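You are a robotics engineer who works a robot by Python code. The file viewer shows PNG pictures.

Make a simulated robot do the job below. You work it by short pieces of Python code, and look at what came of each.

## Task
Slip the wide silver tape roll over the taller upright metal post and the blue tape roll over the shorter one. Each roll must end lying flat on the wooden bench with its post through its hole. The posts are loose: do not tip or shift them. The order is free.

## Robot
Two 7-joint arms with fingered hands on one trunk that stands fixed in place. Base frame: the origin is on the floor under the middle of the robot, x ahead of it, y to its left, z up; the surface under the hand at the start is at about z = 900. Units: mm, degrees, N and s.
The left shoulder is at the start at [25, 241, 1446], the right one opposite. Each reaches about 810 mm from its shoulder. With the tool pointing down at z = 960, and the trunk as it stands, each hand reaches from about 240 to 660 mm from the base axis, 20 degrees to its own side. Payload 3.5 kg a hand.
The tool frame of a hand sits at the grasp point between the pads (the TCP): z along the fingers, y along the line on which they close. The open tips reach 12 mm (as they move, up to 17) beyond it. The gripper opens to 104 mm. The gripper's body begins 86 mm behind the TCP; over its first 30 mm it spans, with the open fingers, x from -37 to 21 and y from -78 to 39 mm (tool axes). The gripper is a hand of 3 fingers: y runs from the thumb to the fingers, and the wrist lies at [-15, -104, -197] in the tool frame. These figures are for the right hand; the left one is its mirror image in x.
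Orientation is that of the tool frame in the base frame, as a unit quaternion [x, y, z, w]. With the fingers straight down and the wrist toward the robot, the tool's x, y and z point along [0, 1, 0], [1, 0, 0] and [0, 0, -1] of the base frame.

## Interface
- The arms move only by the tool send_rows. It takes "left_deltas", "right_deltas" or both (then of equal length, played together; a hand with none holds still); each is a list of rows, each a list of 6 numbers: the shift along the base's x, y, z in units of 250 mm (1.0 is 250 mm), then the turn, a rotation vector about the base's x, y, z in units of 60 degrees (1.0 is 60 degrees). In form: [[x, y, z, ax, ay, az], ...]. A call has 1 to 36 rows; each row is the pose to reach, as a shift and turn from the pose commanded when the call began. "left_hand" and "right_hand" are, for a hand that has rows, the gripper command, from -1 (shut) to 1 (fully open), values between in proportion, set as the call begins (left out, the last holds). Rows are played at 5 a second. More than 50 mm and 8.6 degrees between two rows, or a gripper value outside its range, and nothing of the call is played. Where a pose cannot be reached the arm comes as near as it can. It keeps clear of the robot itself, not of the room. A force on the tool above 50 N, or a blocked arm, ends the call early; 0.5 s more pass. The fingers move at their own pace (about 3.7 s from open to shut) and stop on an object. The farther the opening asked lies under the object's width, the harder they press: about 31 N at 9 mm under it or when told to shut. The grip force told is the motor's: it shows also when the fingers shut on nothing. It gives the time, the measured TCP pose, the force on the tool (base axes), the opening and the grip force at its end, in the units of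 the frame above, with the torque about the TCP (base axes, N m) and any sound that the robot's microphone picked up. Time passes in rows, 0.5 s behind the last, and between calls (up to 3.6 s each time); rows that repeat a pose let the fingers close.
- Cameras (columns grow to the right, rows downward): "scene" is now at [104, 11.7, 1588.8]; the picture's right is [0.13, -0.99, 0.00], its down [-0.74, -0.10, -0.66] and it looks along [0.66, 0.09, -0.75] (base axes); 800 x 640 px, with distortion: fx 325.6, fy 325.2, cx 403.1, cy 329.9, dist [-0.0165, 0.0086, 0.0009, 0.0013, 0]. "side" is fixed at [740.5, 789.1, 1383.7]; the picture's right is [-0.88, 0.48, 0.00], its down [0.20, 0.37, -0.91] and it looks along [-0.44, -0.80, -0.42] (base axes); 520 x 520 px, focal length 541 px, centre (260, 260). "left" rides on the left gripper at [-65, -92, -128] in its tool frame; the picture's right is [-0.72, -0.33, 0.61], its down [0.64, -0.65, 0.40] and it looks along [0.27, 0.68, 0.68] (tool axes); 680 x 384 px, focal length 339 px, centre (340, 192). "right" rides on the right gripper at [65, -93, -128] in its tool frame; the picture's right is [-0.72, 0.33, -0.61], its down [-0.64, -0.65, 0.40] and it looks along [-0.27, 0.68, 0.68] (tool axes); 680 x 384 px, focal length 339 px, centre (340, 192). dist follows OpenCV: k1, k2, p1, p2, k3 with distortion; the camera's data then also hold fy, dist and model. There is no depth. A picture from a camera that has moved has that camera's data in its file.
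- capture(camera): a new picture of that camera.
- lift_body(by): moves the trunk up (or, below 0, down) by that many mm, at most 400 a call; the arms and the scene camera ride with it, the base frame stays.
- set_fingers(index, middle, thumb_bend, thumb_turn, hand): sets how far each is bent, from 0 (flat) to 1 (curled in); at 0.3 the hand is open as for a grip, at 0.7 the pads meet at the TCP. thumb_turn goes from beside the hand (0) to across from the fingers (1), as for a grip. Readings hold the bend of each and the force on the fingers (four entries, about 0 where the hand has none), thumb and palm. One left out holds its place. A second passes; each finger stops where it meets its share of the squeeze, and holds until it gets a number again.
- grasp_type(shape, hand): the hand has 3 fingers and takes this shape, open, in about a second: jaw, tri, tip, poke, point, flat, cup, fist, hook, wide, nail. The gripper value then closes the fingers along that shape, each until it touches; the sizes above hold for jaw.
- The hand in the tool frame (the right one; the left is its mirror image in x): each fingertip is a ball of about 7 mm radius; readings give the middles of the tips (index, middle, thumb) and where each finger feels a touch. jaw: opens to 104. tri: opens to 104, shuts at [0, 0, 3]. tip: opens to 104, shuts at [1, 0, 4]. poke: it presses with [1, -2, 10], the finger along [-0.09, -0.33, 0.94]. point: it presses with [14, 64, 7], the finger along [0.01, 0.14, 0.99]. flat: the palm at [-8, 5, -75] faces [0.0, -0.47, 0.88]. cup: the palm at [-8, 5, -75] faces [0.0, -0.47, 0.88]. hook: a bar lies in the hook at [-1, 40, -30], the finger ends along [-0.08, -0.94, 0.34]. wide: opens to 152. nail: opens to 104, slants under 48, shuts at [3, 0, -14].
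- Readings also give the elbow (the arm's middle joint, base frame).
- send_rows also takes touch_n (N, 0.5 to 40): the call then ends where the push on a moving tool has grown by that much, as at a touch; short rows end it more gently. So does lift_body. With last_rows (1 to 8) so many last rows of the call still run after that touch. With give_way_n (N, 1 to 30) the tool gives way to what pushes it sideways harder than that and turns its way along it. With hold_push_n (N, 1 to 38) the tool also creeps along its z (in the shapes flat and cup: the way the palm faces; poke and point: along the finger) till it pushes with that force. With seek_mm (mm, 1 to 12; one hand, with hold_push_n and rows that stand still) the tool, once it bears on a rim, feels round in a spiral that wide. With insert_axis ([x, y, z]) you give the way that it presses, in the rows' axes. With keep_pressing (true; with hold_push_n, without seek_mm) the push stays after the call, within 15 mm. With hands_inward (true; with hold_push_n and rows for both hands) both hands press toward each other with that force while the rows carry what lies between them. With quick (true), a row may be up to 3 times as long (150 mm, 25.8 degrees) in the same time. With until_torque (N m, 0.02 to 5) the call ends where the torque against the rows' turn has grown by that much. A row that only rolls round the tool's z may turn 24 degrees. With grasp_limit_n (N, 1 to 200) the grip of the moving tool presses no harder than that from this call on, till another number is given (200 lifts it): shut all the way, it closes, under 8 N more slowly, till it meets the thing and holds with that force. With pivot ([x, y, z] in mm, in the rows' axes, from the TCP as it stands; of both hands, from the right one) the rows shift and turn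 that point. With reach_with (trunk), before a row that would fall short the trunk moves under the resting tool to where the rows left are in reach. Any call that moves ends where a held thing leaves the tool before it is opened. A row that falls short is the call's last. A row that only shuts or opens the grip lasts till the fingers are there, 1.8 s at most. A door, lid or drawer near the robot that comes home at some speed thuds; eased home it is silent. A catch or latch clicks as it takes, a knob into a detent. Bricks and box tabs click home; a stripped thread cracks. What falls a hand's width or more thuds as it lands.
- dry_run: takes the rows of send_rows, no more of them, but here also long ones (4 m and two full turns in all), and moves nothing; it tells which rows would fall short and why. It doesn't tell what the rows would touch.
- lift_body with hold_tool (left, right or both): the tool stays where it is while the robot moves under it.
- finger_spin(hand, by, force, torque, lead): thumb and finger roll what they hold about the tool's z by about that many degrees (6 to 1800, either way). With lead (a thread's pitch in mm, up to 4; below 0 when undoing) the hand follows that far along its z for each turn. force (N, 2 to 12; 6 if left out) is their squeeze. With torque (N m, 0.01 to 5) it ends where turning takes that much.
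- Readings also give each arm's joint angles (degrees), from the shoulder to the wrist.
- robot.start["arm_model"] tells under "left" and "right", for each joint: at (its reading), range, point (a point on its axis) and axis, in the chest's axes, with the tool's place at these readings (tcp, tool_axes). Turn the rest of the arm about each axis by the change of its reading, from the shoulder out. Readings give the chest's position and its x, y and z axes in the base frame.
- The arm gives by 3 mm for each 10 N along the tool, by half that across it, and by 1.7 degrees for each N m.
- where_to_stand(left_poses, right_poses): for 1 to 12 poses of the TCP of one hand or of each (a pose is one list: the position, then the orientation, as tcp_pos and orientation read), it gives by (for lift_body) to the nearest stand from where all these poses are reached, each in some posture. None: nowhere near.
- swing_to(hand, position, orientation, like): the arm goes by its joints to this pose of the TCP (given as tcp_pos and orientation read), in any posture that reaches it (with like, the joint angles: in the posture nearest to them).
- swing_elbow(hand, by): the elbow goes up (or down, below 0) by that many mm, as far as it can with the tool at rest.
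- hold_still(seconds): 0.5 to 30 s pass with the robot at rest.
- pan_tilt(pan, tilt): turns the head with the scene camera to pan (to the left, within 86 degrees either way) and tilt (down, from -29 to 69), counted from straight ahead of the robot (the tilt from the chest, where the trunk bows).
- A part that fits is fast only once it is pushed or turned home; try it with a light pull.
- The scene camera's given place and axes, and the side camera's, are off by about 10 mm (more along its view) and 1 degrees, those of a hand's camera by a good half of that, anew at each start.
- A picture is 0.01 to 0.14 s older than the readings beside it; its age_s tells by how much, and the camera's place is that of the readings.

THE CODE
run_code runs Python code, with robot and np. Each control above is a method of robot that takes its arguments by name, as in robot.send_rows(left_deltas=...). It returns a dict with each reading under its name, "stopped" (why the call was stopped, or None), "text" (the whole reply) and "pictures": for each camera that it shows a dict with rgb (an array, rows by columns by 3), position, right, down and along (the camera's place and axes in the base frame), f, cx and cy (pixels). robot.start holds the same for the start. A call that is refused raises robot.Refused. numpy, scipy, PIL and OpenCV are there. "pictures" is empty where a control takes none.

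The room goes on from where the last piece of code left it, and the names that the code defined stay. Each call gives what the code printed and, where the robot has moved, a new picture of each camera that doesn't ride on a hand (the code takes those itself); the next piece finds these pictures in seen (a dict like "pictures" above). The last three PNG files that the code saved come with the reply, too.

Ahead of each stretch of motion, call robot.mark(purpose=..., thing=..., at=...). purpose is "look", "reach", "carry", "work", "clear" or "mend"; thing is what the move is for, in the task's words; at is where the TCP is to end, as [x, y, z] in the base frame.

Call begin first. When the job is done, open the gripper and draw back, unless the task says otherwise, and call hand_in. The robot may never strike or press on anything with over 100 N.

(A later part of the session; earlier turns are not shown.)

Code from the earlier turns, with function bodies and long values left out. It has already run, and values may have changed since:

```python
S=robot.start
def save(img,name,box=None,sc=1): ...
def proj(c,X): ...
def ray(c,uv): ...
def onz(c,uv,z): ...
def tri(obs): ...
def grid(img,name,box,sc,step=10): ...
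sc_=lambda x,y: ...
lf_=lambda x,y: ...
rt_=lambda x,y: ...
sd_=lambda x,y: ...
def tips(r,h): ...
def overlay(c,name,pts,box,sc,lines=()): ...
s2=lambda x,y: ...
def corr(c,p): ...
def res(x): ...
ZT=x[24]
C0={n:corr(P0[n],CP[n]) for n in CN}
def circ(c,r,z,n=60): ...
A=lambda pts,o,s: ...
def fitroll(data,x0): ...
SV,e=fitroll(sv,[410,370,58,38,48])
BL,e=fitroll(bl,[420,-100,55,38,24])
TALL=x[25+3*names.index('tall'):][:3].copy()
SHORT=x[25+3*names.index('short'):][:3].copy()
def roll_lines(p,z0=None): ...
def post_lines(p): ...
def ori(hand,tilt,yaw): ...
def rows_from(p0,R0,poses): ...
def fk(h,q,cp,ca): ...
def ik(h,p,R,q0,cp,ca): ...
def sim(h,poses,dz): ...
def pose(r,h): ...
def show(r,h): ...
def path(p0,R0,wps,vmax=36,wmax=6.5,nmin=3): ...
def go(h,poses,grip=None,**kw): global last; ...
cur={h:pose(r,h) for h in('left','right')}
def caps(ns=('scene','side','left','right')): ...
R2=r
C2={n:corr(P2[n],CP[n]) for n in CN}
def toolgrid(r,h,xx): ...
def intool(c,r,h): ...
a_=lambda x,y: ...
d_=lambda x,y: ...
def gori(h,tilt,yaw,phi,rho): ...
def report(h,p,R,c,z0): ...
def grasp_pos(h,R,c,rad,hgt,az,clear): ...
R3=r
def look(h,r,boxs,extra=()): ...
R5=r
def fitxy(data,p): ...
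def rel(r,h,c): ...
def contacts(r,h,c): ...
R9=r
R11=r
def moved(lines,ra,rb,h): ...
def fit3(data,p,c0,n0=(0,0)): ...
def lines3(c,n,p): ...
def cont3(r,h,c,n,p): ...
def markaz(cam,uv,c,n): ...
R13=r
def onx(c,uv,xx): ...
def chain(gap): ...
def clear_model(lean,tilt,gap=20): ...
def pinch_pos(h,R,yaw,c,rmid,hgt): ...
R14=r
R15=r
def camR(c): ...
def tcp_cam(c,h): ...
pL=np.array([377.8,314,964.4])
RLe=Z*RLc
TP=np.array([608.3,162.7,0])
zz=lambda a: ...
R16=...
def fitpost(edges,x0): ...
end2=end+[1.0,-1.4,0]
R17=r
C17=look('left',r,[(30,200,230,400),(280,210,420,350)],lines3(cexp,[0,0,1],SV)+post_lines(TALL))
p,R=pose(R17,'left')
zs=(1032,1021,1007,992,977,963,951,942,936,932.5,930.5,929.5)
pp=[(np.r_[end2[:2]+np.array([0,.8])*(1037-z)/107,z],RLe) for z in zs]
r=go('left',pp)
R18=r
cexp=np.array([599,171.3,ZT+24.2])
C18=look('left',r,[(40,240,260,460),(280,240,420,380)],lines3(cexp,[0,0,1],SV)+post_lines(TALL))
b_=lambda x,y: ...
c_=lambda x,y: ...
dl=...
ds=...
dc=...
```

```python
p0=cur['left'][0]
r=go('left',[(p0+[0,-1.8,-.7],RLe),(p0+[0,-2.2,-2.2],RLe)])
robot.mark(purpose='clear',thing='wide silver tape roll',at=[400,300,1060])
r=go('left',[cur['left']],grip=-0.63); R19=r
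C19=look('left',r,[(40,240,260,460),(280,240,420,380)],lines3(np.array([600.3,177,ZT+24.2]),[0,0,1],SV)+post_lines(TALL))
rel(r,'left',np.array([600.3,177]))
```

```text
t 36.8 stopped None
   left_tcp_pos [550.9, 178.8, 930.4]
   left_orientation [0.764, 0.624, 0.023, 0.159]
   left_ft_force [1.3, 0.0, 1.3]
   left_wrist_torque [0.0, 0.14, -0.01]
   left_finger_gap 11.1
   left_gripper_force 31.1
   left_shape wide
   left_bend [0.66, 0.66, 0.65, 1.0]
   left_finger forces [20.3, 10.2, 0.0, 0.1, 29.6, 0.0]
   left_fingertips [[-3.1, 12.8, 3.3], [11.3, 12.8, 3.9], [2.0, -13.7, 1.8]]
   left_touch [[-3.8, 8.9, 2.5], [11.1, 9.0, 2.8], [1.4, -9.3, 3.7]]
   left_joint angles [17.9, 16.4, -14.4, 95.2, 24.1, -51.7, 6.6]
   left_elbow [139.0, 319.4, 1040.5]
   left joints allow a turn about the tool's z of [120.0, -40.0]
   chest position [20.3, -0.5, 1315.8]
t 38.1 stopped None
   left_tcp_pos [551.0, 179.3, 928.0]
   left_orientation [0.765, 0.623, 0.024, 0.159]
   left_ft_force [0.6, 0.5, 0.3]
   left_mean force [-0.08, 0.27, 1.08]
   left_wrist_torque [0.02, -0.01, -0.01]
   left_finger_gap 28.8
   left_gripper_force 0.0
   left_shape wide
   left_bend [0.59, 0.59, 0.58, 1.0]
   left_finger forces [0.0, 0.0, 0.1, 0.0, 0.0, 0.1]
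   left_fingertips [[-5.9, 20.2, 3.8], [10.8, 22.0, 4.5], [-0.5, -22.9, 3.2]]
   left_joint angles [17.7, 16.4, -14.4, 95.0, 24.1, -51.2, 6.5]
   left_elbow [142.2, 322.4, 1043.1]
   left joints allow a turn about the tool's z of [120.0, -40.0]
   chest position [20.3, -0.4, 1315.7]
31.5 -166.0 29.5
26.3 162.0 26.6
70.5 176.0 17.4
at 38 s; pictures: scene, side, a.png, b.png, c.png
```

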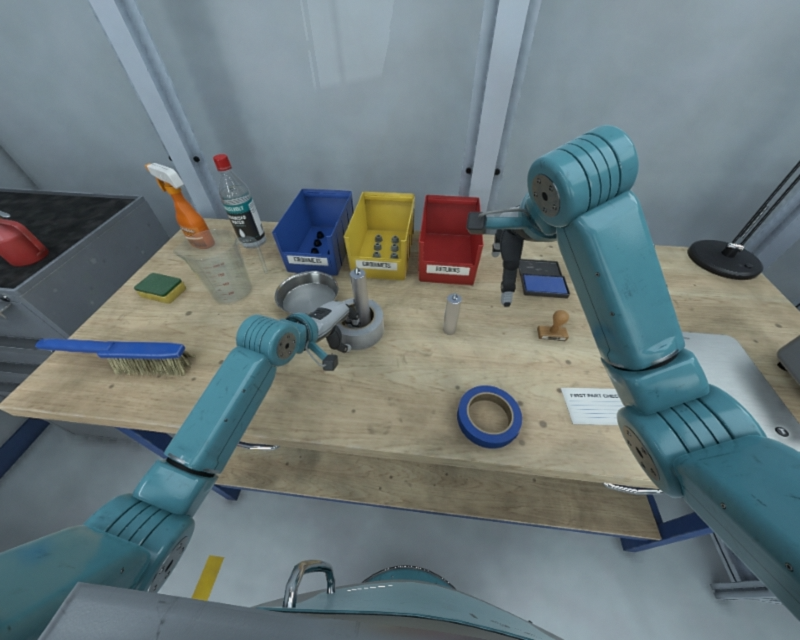

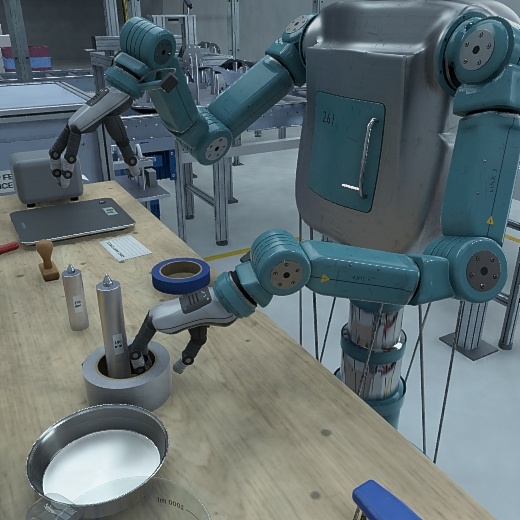

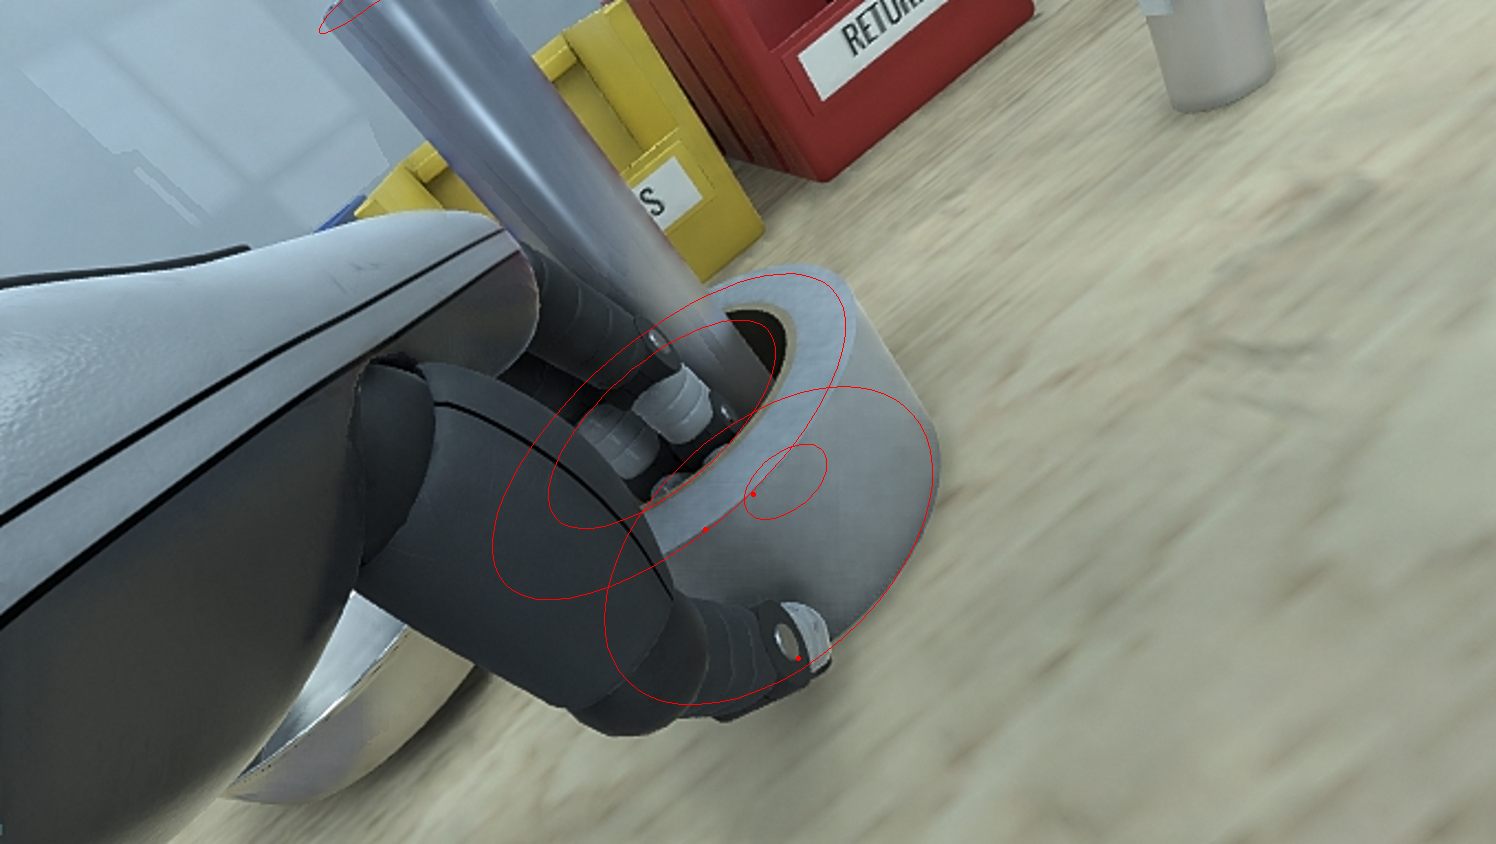

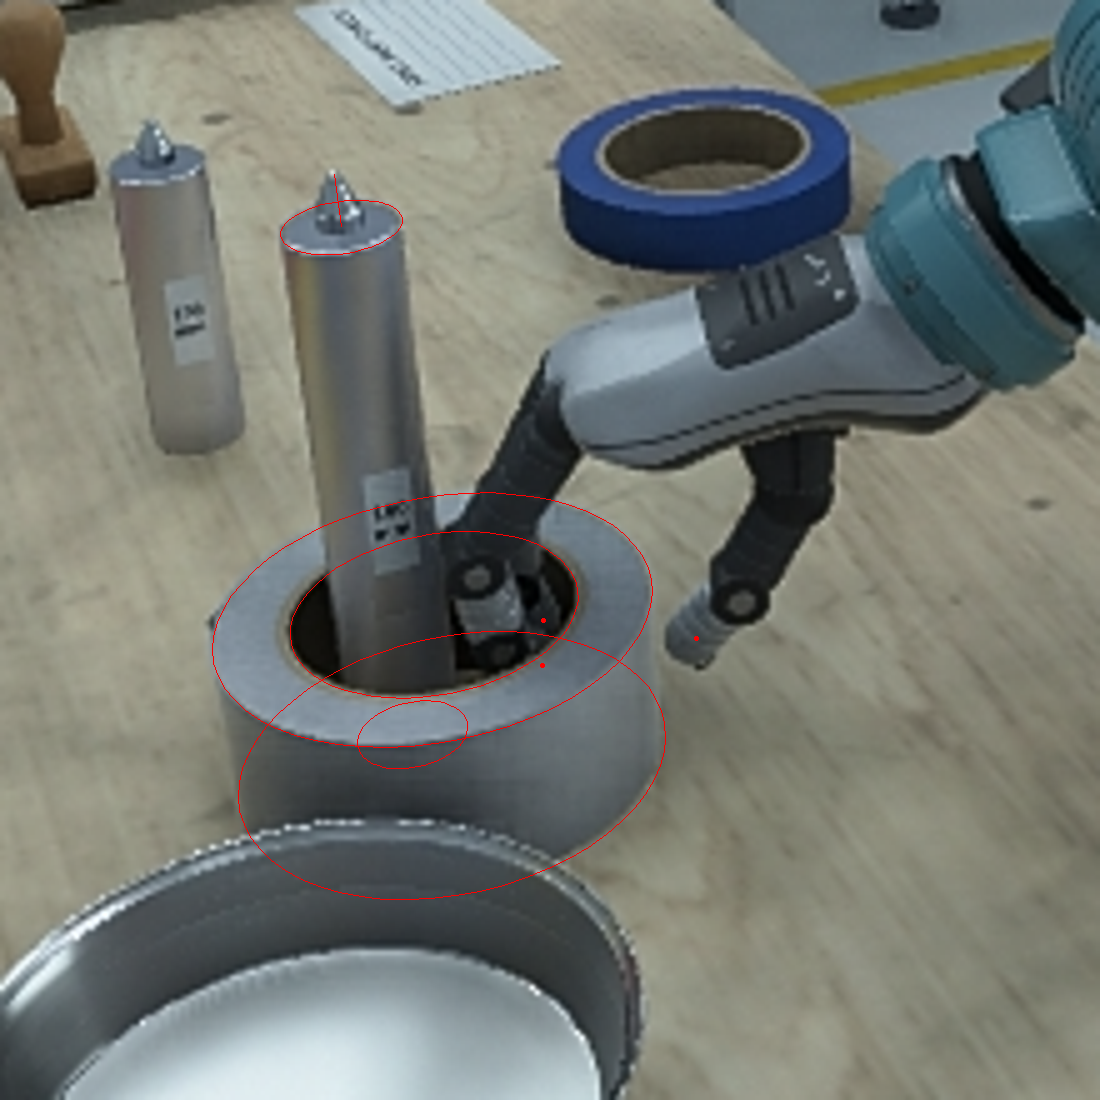

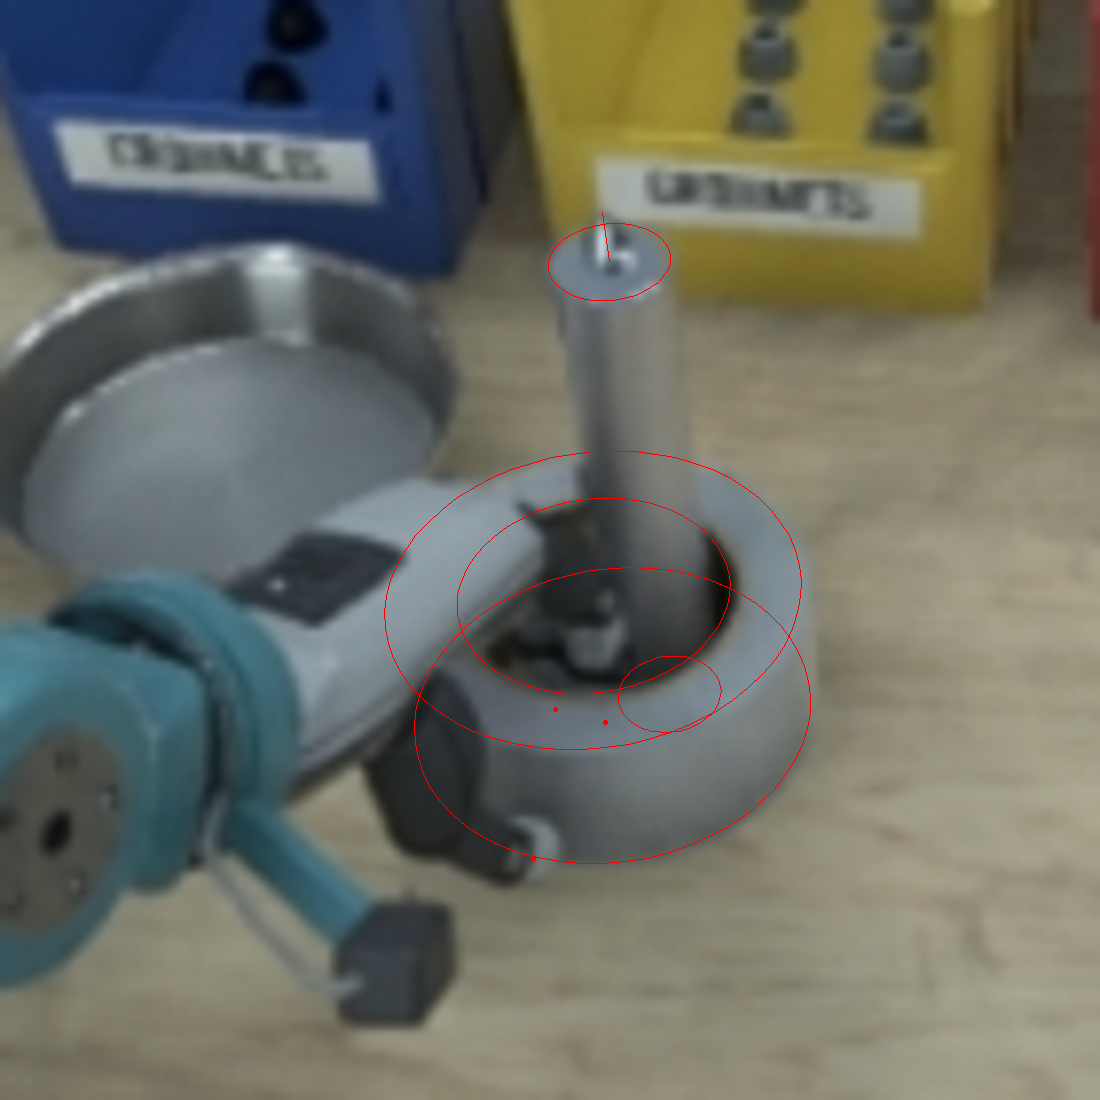

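```python
p0=cur['left'][0]
ds_=[[-.3,1.5,5],[-.6,2.2,15],[-1,2.5,28],[-4,4,42],[-14,10,57],[-31,21,71],[-52,35,83],[-73,49,92],[-88,59,98],[-94,63,100]]
robot.mark(purpose='clear',thing='wide silver tape roll',at=[round(float(v)) for v in p0+ds_[-1]])
r=go('left',[(p0+d,RLe) for d in ds_]); R20=r
C20=look('left',r,[(20,230,280,460),(280,240,540,460)],lines3(np.array([601,175.5,ZT+24.2]),[0,0,1],SV)+post_lines(TALL)+post_lines(SHORT)+roll_lines(BL))
print(r['right_tcp_pos'],r['right_orientation'],r['right_joint angles'])
print(np.mean([q['right_tcp_pos'] for q in (R2,R3,R5,R9,R11,R13,R14,R15,R16,R17,R18,R19,R20)],0))
```

```text
t 40.6 stopped None
   left_tcp_pos [458.2, 241.8, 1029.3]
   left_orientation [0.764, 0.625, 0.023, 0.16]
   left_ft_force [0.6, -0.1, -1.1]
   left_wrist_torque [0.01, -0.02, 0.01]
   left_finger_gap 29.1
   left_gripper_force 0.0
   left_shape wide
   left_bend [0.59, 0.59, 0.58, 1.0]
   left_finger forces [0.0, 0.0, 0.0, 0.0, 0.0, 0.0]
   left_fingertips [[-5.9, 20.2, 3.8], [10.8, 22.0, 4.5], [-0.3, -22.0, 3.0]]
   left_joint angles [5.5, 28.3, -0.1, 126.6, 34.7, -70.0, 11.7]
   left_elbow [80.2, 384.6, 1050.7]
   left joints allow a turn about the tool's z of [210.0, -90.0]
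   chest position [20.4, -0.4, 1315.6]
[543.1, -92.5, 1132.3] [0.707, 0.707, -0.001, 0.0] [53.6, 4.8, -30.5, 99.2, 11.3, -108.1, 32.6]
[ 543.17692308  -92.46153846 1132.32307692]
at 41 s; pictures: scene, side, a.png, b.png, c.png
```

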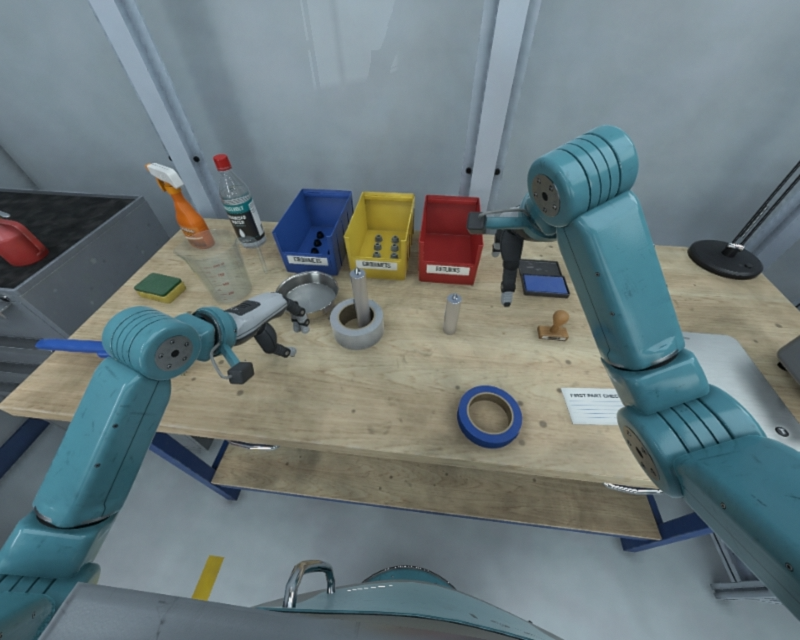

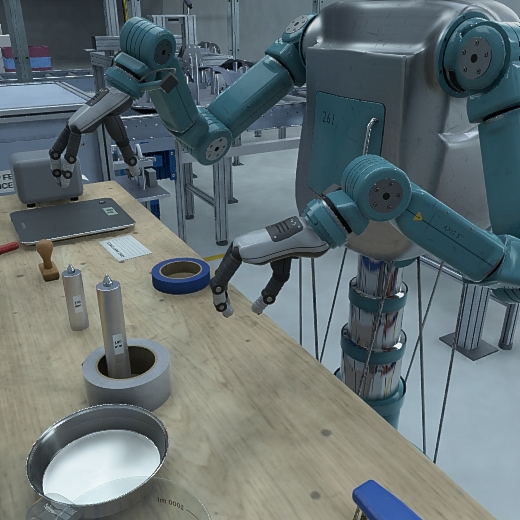

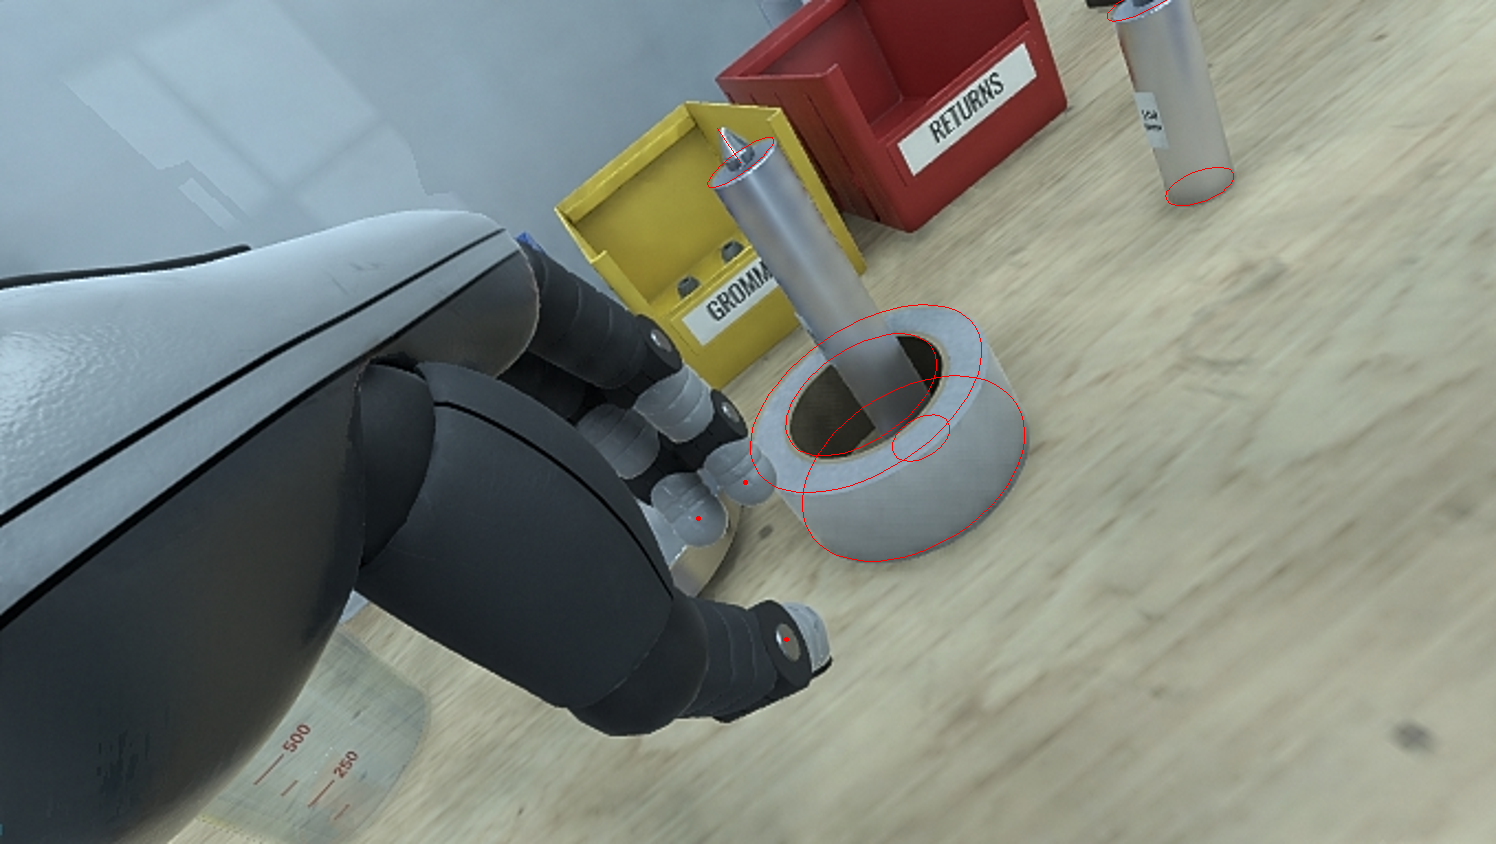

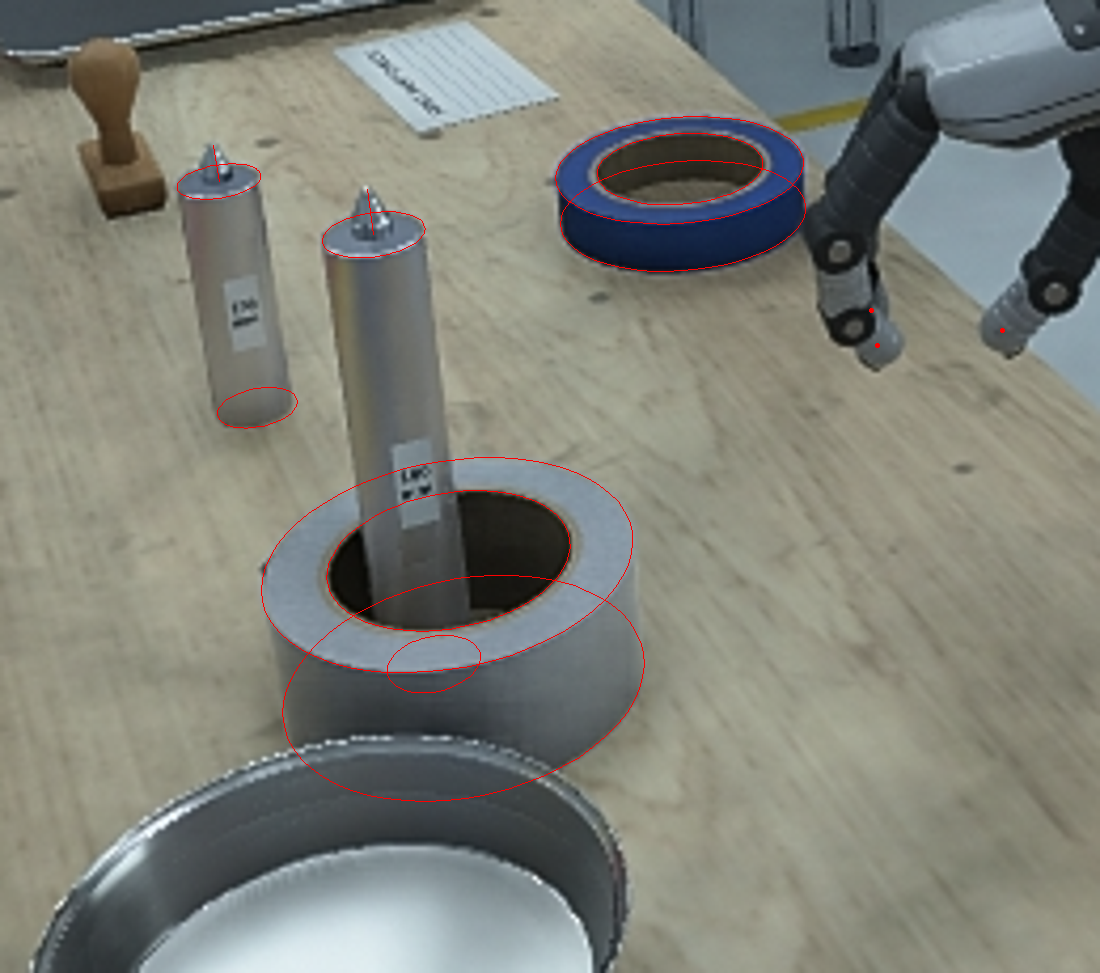

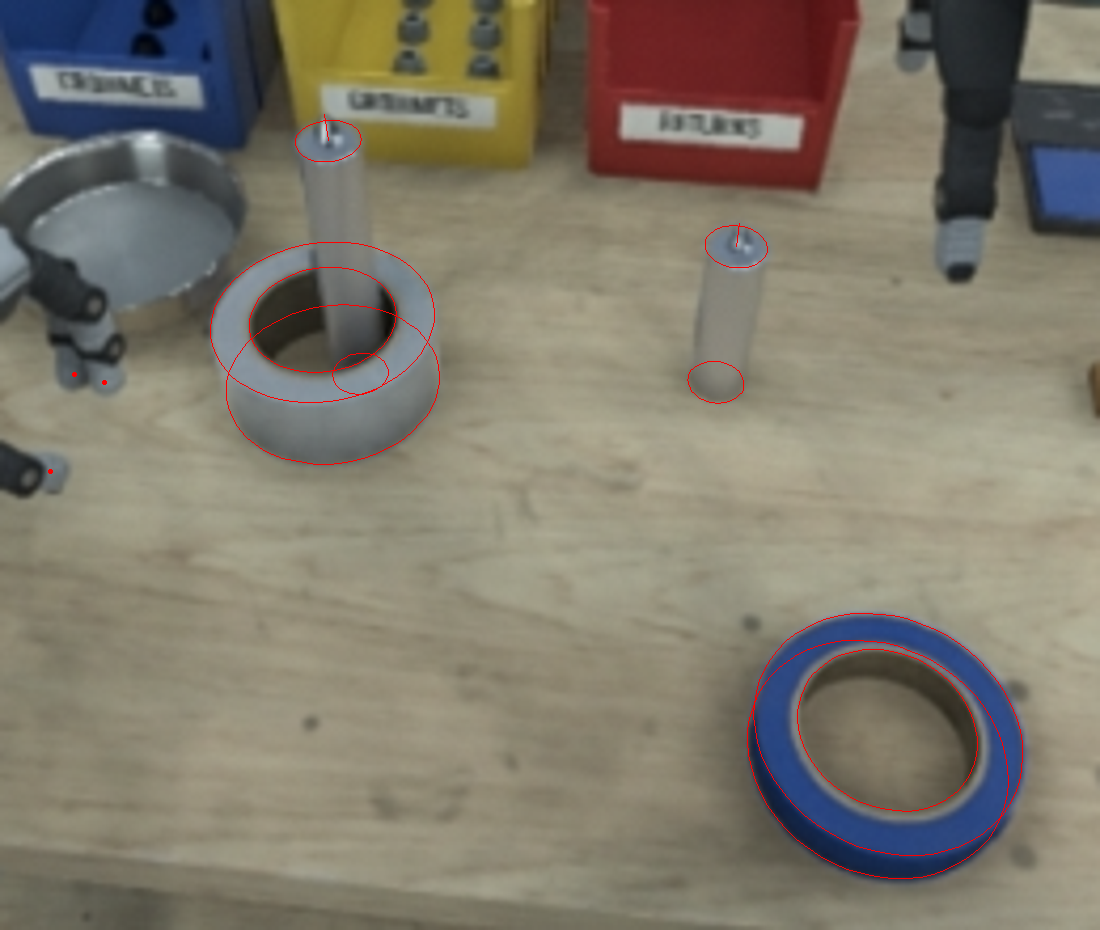

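```python
cur['right']=pose(R20,'right')
YR=8
RRp=gori('right',10,YR,0,15); PRp=pinch_pos('right',RRp,YR,BL,46.3,13); print(PRp)
robot.mark(purpose='reach',thing='blue tape roll',at=[round(float(v)) for v in PRp])
pp=path(*cur['right'],[(PRp+[22,3,85],gori('right',8,6.5,0,12)),(PRp+[0,0,35],RRp)],vmax=27)
t=robot.dry_run(right_deltas=rows_from(*cur['right'],pp+[(PRp,RRp),([470,-85,1050],RRp),([567,-50,1050],RRp),([567,-50,917],RRp)]))['text']; print(len(pp),t)
if t.startswith('every'):
    r=go('right',pp,grip=-0.42,grasp_limit_n=22); R21=r
    C21=look('right',r,[(120,160,300,340),(430,350,590,490)],roll_lines(BL)+post_lines(SHORT))
```

```text
[ 368.11633136 -109.10376164  918.06379316]
12 every row is in reach
right fingertips at the last pose, as now bent (base frame): [[622.0, -37.0, 930.0], [626.0, -53.0, 926.0], [511.0, -58.0, 899.0]]
t 43.4 stopped None
   right_tcp_pos [366.0, -110.5, 951.0]
   right_orientation [0.638, 0.754, 0.156, 0.021]
   right_ft_force [0.2, 0.7, 0.6]
   right_wrist_torque [0.03, 0.01, -0.03]
   right_finger_gap 28.8
   right_gripper_force 0.1
   right_shape jaw
   right_bend [0.58, 0.59, 0.59, 1.0]
   right_finger forces [0.0, 0.0, 0.1, 0.1, 0.0, 0.1]
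   right_fingertips [[6.1, 21.9, 3.5], [-10.8, 21.8, 3.5], [0.2, -23.2, 3.8]]
   right_joint angles [0.9, 33.8, -39.6, 133.3, -6.0, -63.2, 50.2]
   right_elbow [51.1, -392.9, 1053.6]
   right joints allow a turn about the tool's z of [60.0, -310.0]
   chest position [20.3, -0.5, 1315.7]
at 43 s; pictures: scene, side, a.png, b.png, c.png
```

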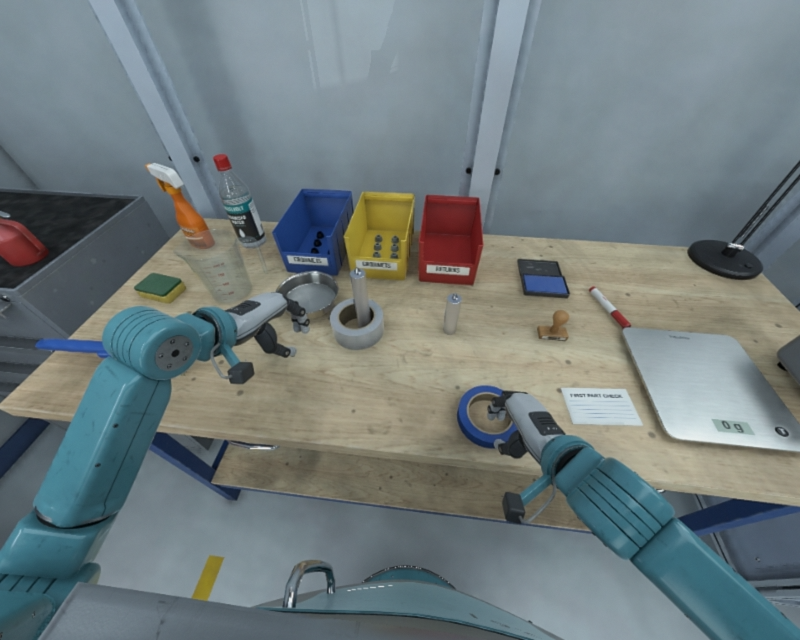

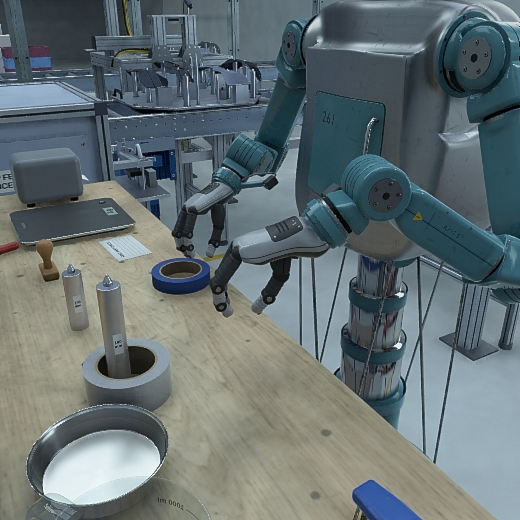

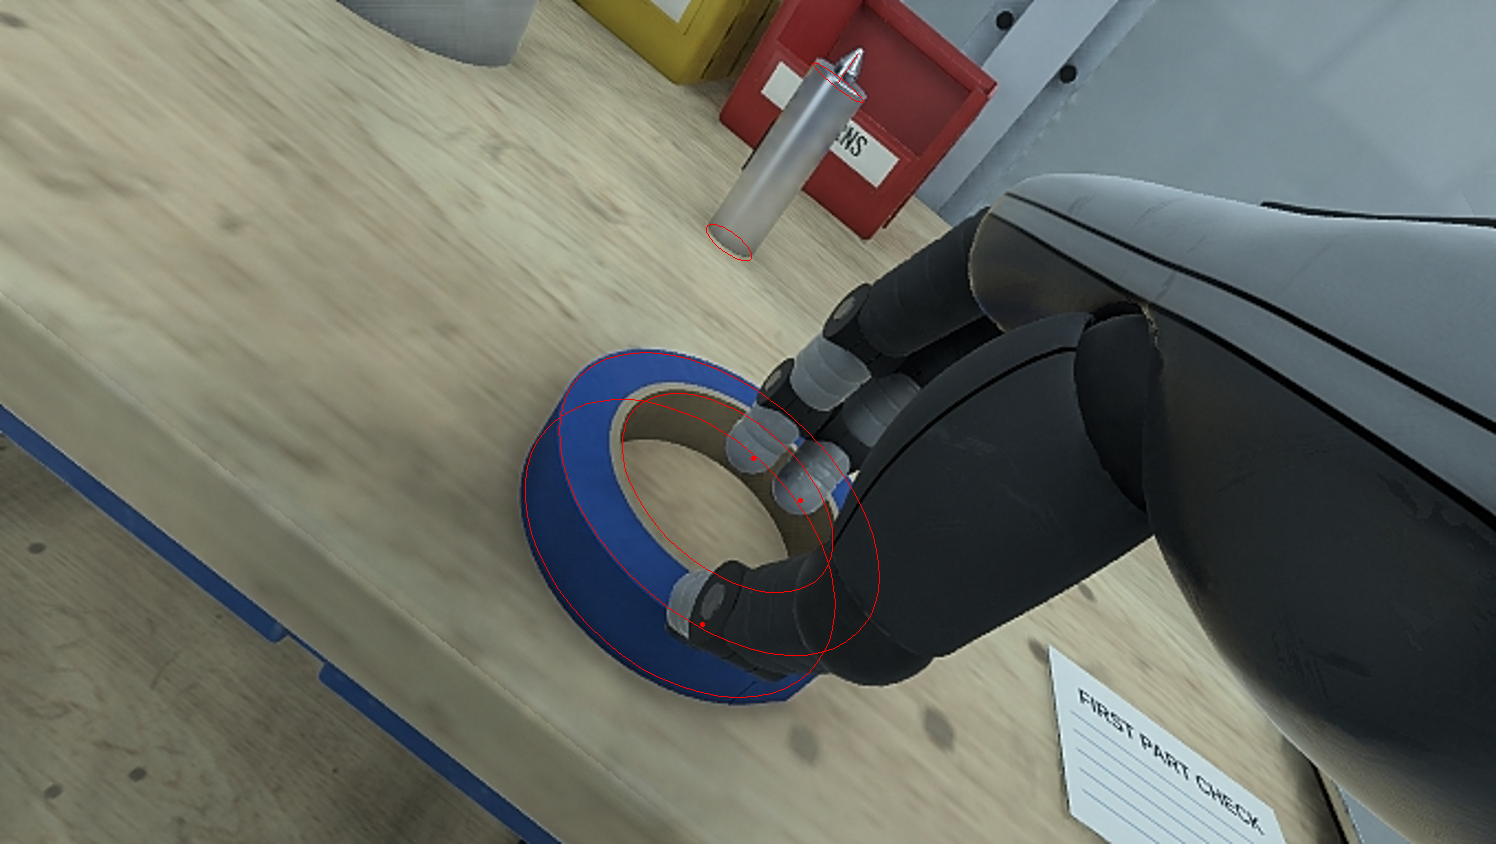

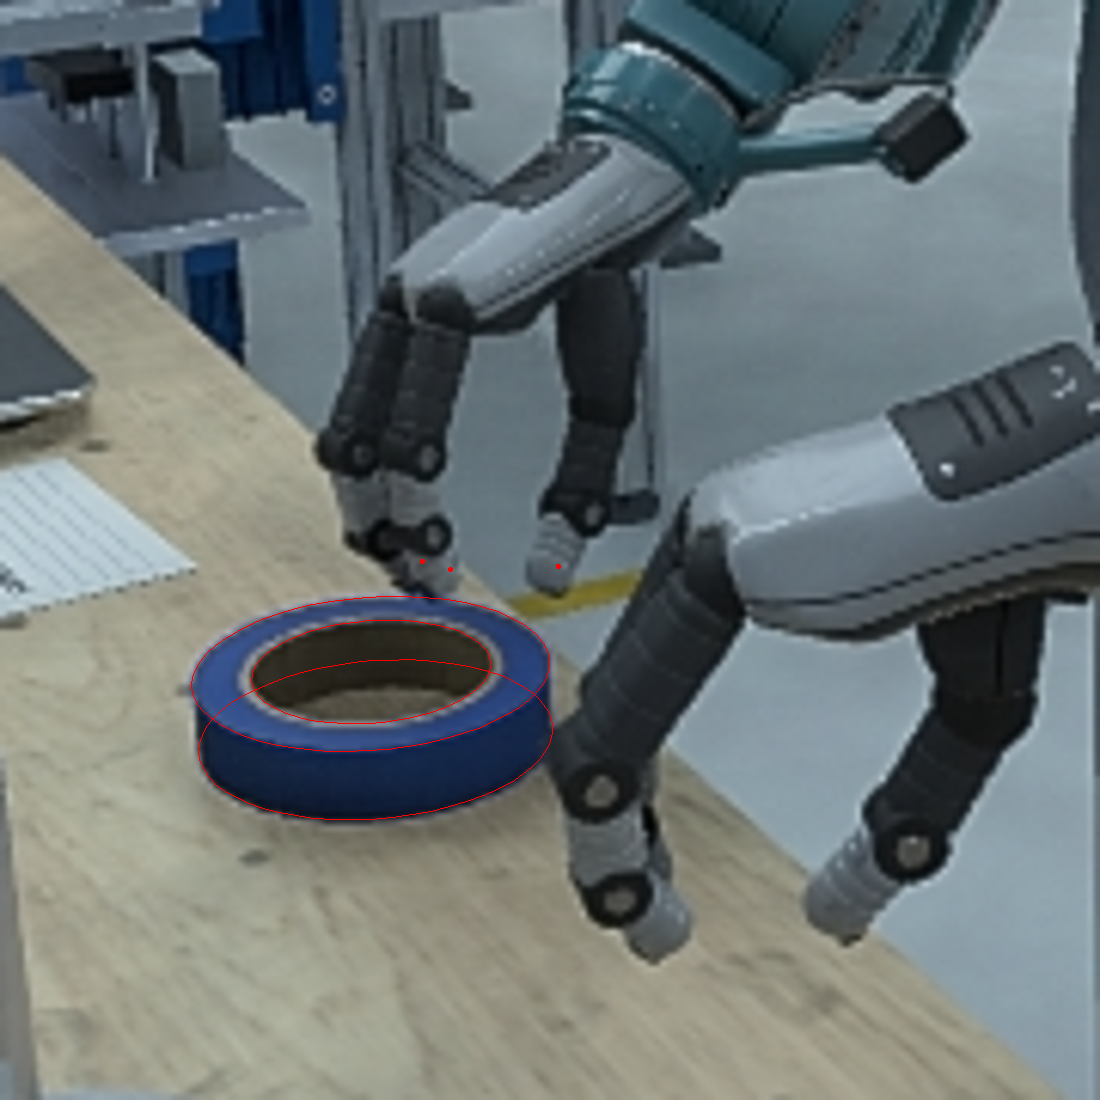

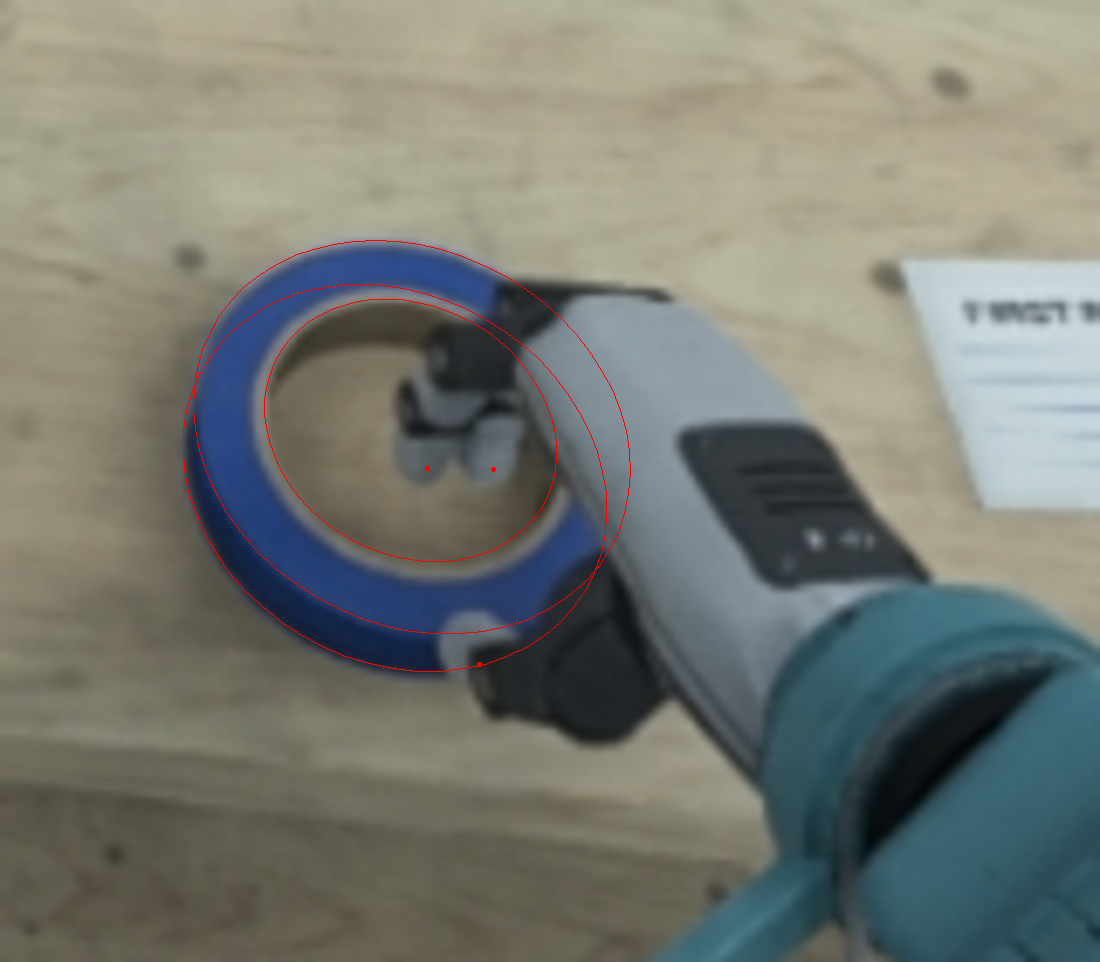

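```python
cs=[intool(C['right'],r_,'right') for r_,C in [(S,C0),(R2,C2),(R21,C21)]]
print([c['position'].round(1) for c in cs])
raw=robot.capture(camera='right')['pictures']['right']
pe=raw['position']-RRp.apply([65,-93,-128]); print('tcp by camera',pe, 'cur',cur['right'][0])
pe=(pe+cur['right'][0]+pose(R21,'right')[0])/3; print(pe)
cur['right']=(pe,RRp)
pp=[(PRp+[0,0,z],RRp) for z in(28,19,10,5,3)]
r=go('right',pp)
if r['stopped'] is None and abs(r['right_ft_force'][2])<3:
    r=go('right',[(PRp+[0,0,z],RRp) for z in(3,2,1,0.5,0.5,0.5,0.5,0.5)],grip=-1)
R22=r; contacts(r,'right',BL)
C22=look('right',r,[(120,160,300,340),(430,350,590,490)],roll_lines(BL)+post_lines(SHORT))
```

```text
[array([  63.9, -100.1, -126. ]), array([  62.7, -100.5, -127.5]), array([  63.4,  -98.3, -126.7])]
tcp by camera [ 367.77321581 -110.72964336  952.70748028] cur [ 368.11633136 -109.10376164  953.06379316]
[ 367.29651572 -110.111135    952.25709115]
t 44.8 stopped None
   right_tcp_pos [369.0, -109.9, 921.3]
   right_orientation [0.638, 0.754, 0.156, 0.02]
   right_ft_force [0.0, -0.4, 0.4]
   right_wrist_torque [0.01, 0.02, -0.03]
   right_finger_gap 28.8
   right_gripper_force 0.0
   right_shape jaw
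   right_bend [0.58, 0.59, 0.59, 1.0]
   right_finger forces [0.1, 0.0, 0.0, 0.0, 0.0, 0.0]
   right_fingertips [[6.1, 21.9, 3.5], [-10.8, 21.8, 3.5], [0.2, -23.2, 3.8]]
   right_joint angles [-0.4, 33.4, -40.9, 128.0, -9.0, -57.4, 52.1]
   right_elbow [48.3, -389.6, 1050.9]
   right joints allow a turn about the tool's z of [50.0, -70.0]
   chest position [20.3, -0.4, 1315.7]
t 47.4 stopped None
   right_tcp_pos [369.0, -110.1, 920.8]
   right_orientation [0.638, 0.754, 0.155, 0.019]
   right_ft_force [0.0, -0.7, 2.0]
   right_mean force [0.19, -0.15, 2.52]
   right_wrist_torque [0.01, 0.08, -0.01]
   right_finger_gap 10.3
   right_gripper_force 22.2
   right_shape jaw
   right_bend [0.67, 0.67, 0.64, 1.0]
   right_finger forces [14.3, 7.7, 0.0, 0.1, 22.0, 0.0]
   right_fingertips [[5.9, 11.0, 3.2], [-12.3, 11.0, 4.0], [-0.4, -15.3, 2.9]]
   right_touch [[7.0, 6.8, 2.7], [-12.2, 6.7, 2.8], [0.3, -10.2, 3.7]]
   right_joint angles [-0.4, 33.4, -40.8, 127.9, -8.9, -57.3, 52.0]
   right_elbow [48.3, -389.6, 1050.9]
   right joints allow a turn about the tool's z of [50.0, -70.0]
   chest position [20.2, -0.4, 1315.7]
contact 39.3 177.0 19.8
contact 39.5 -155.0 16.4
contact 54.5 -173.0 13.3
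at 47 s; pictures: scene, side, a.png, b.png, c.png
```

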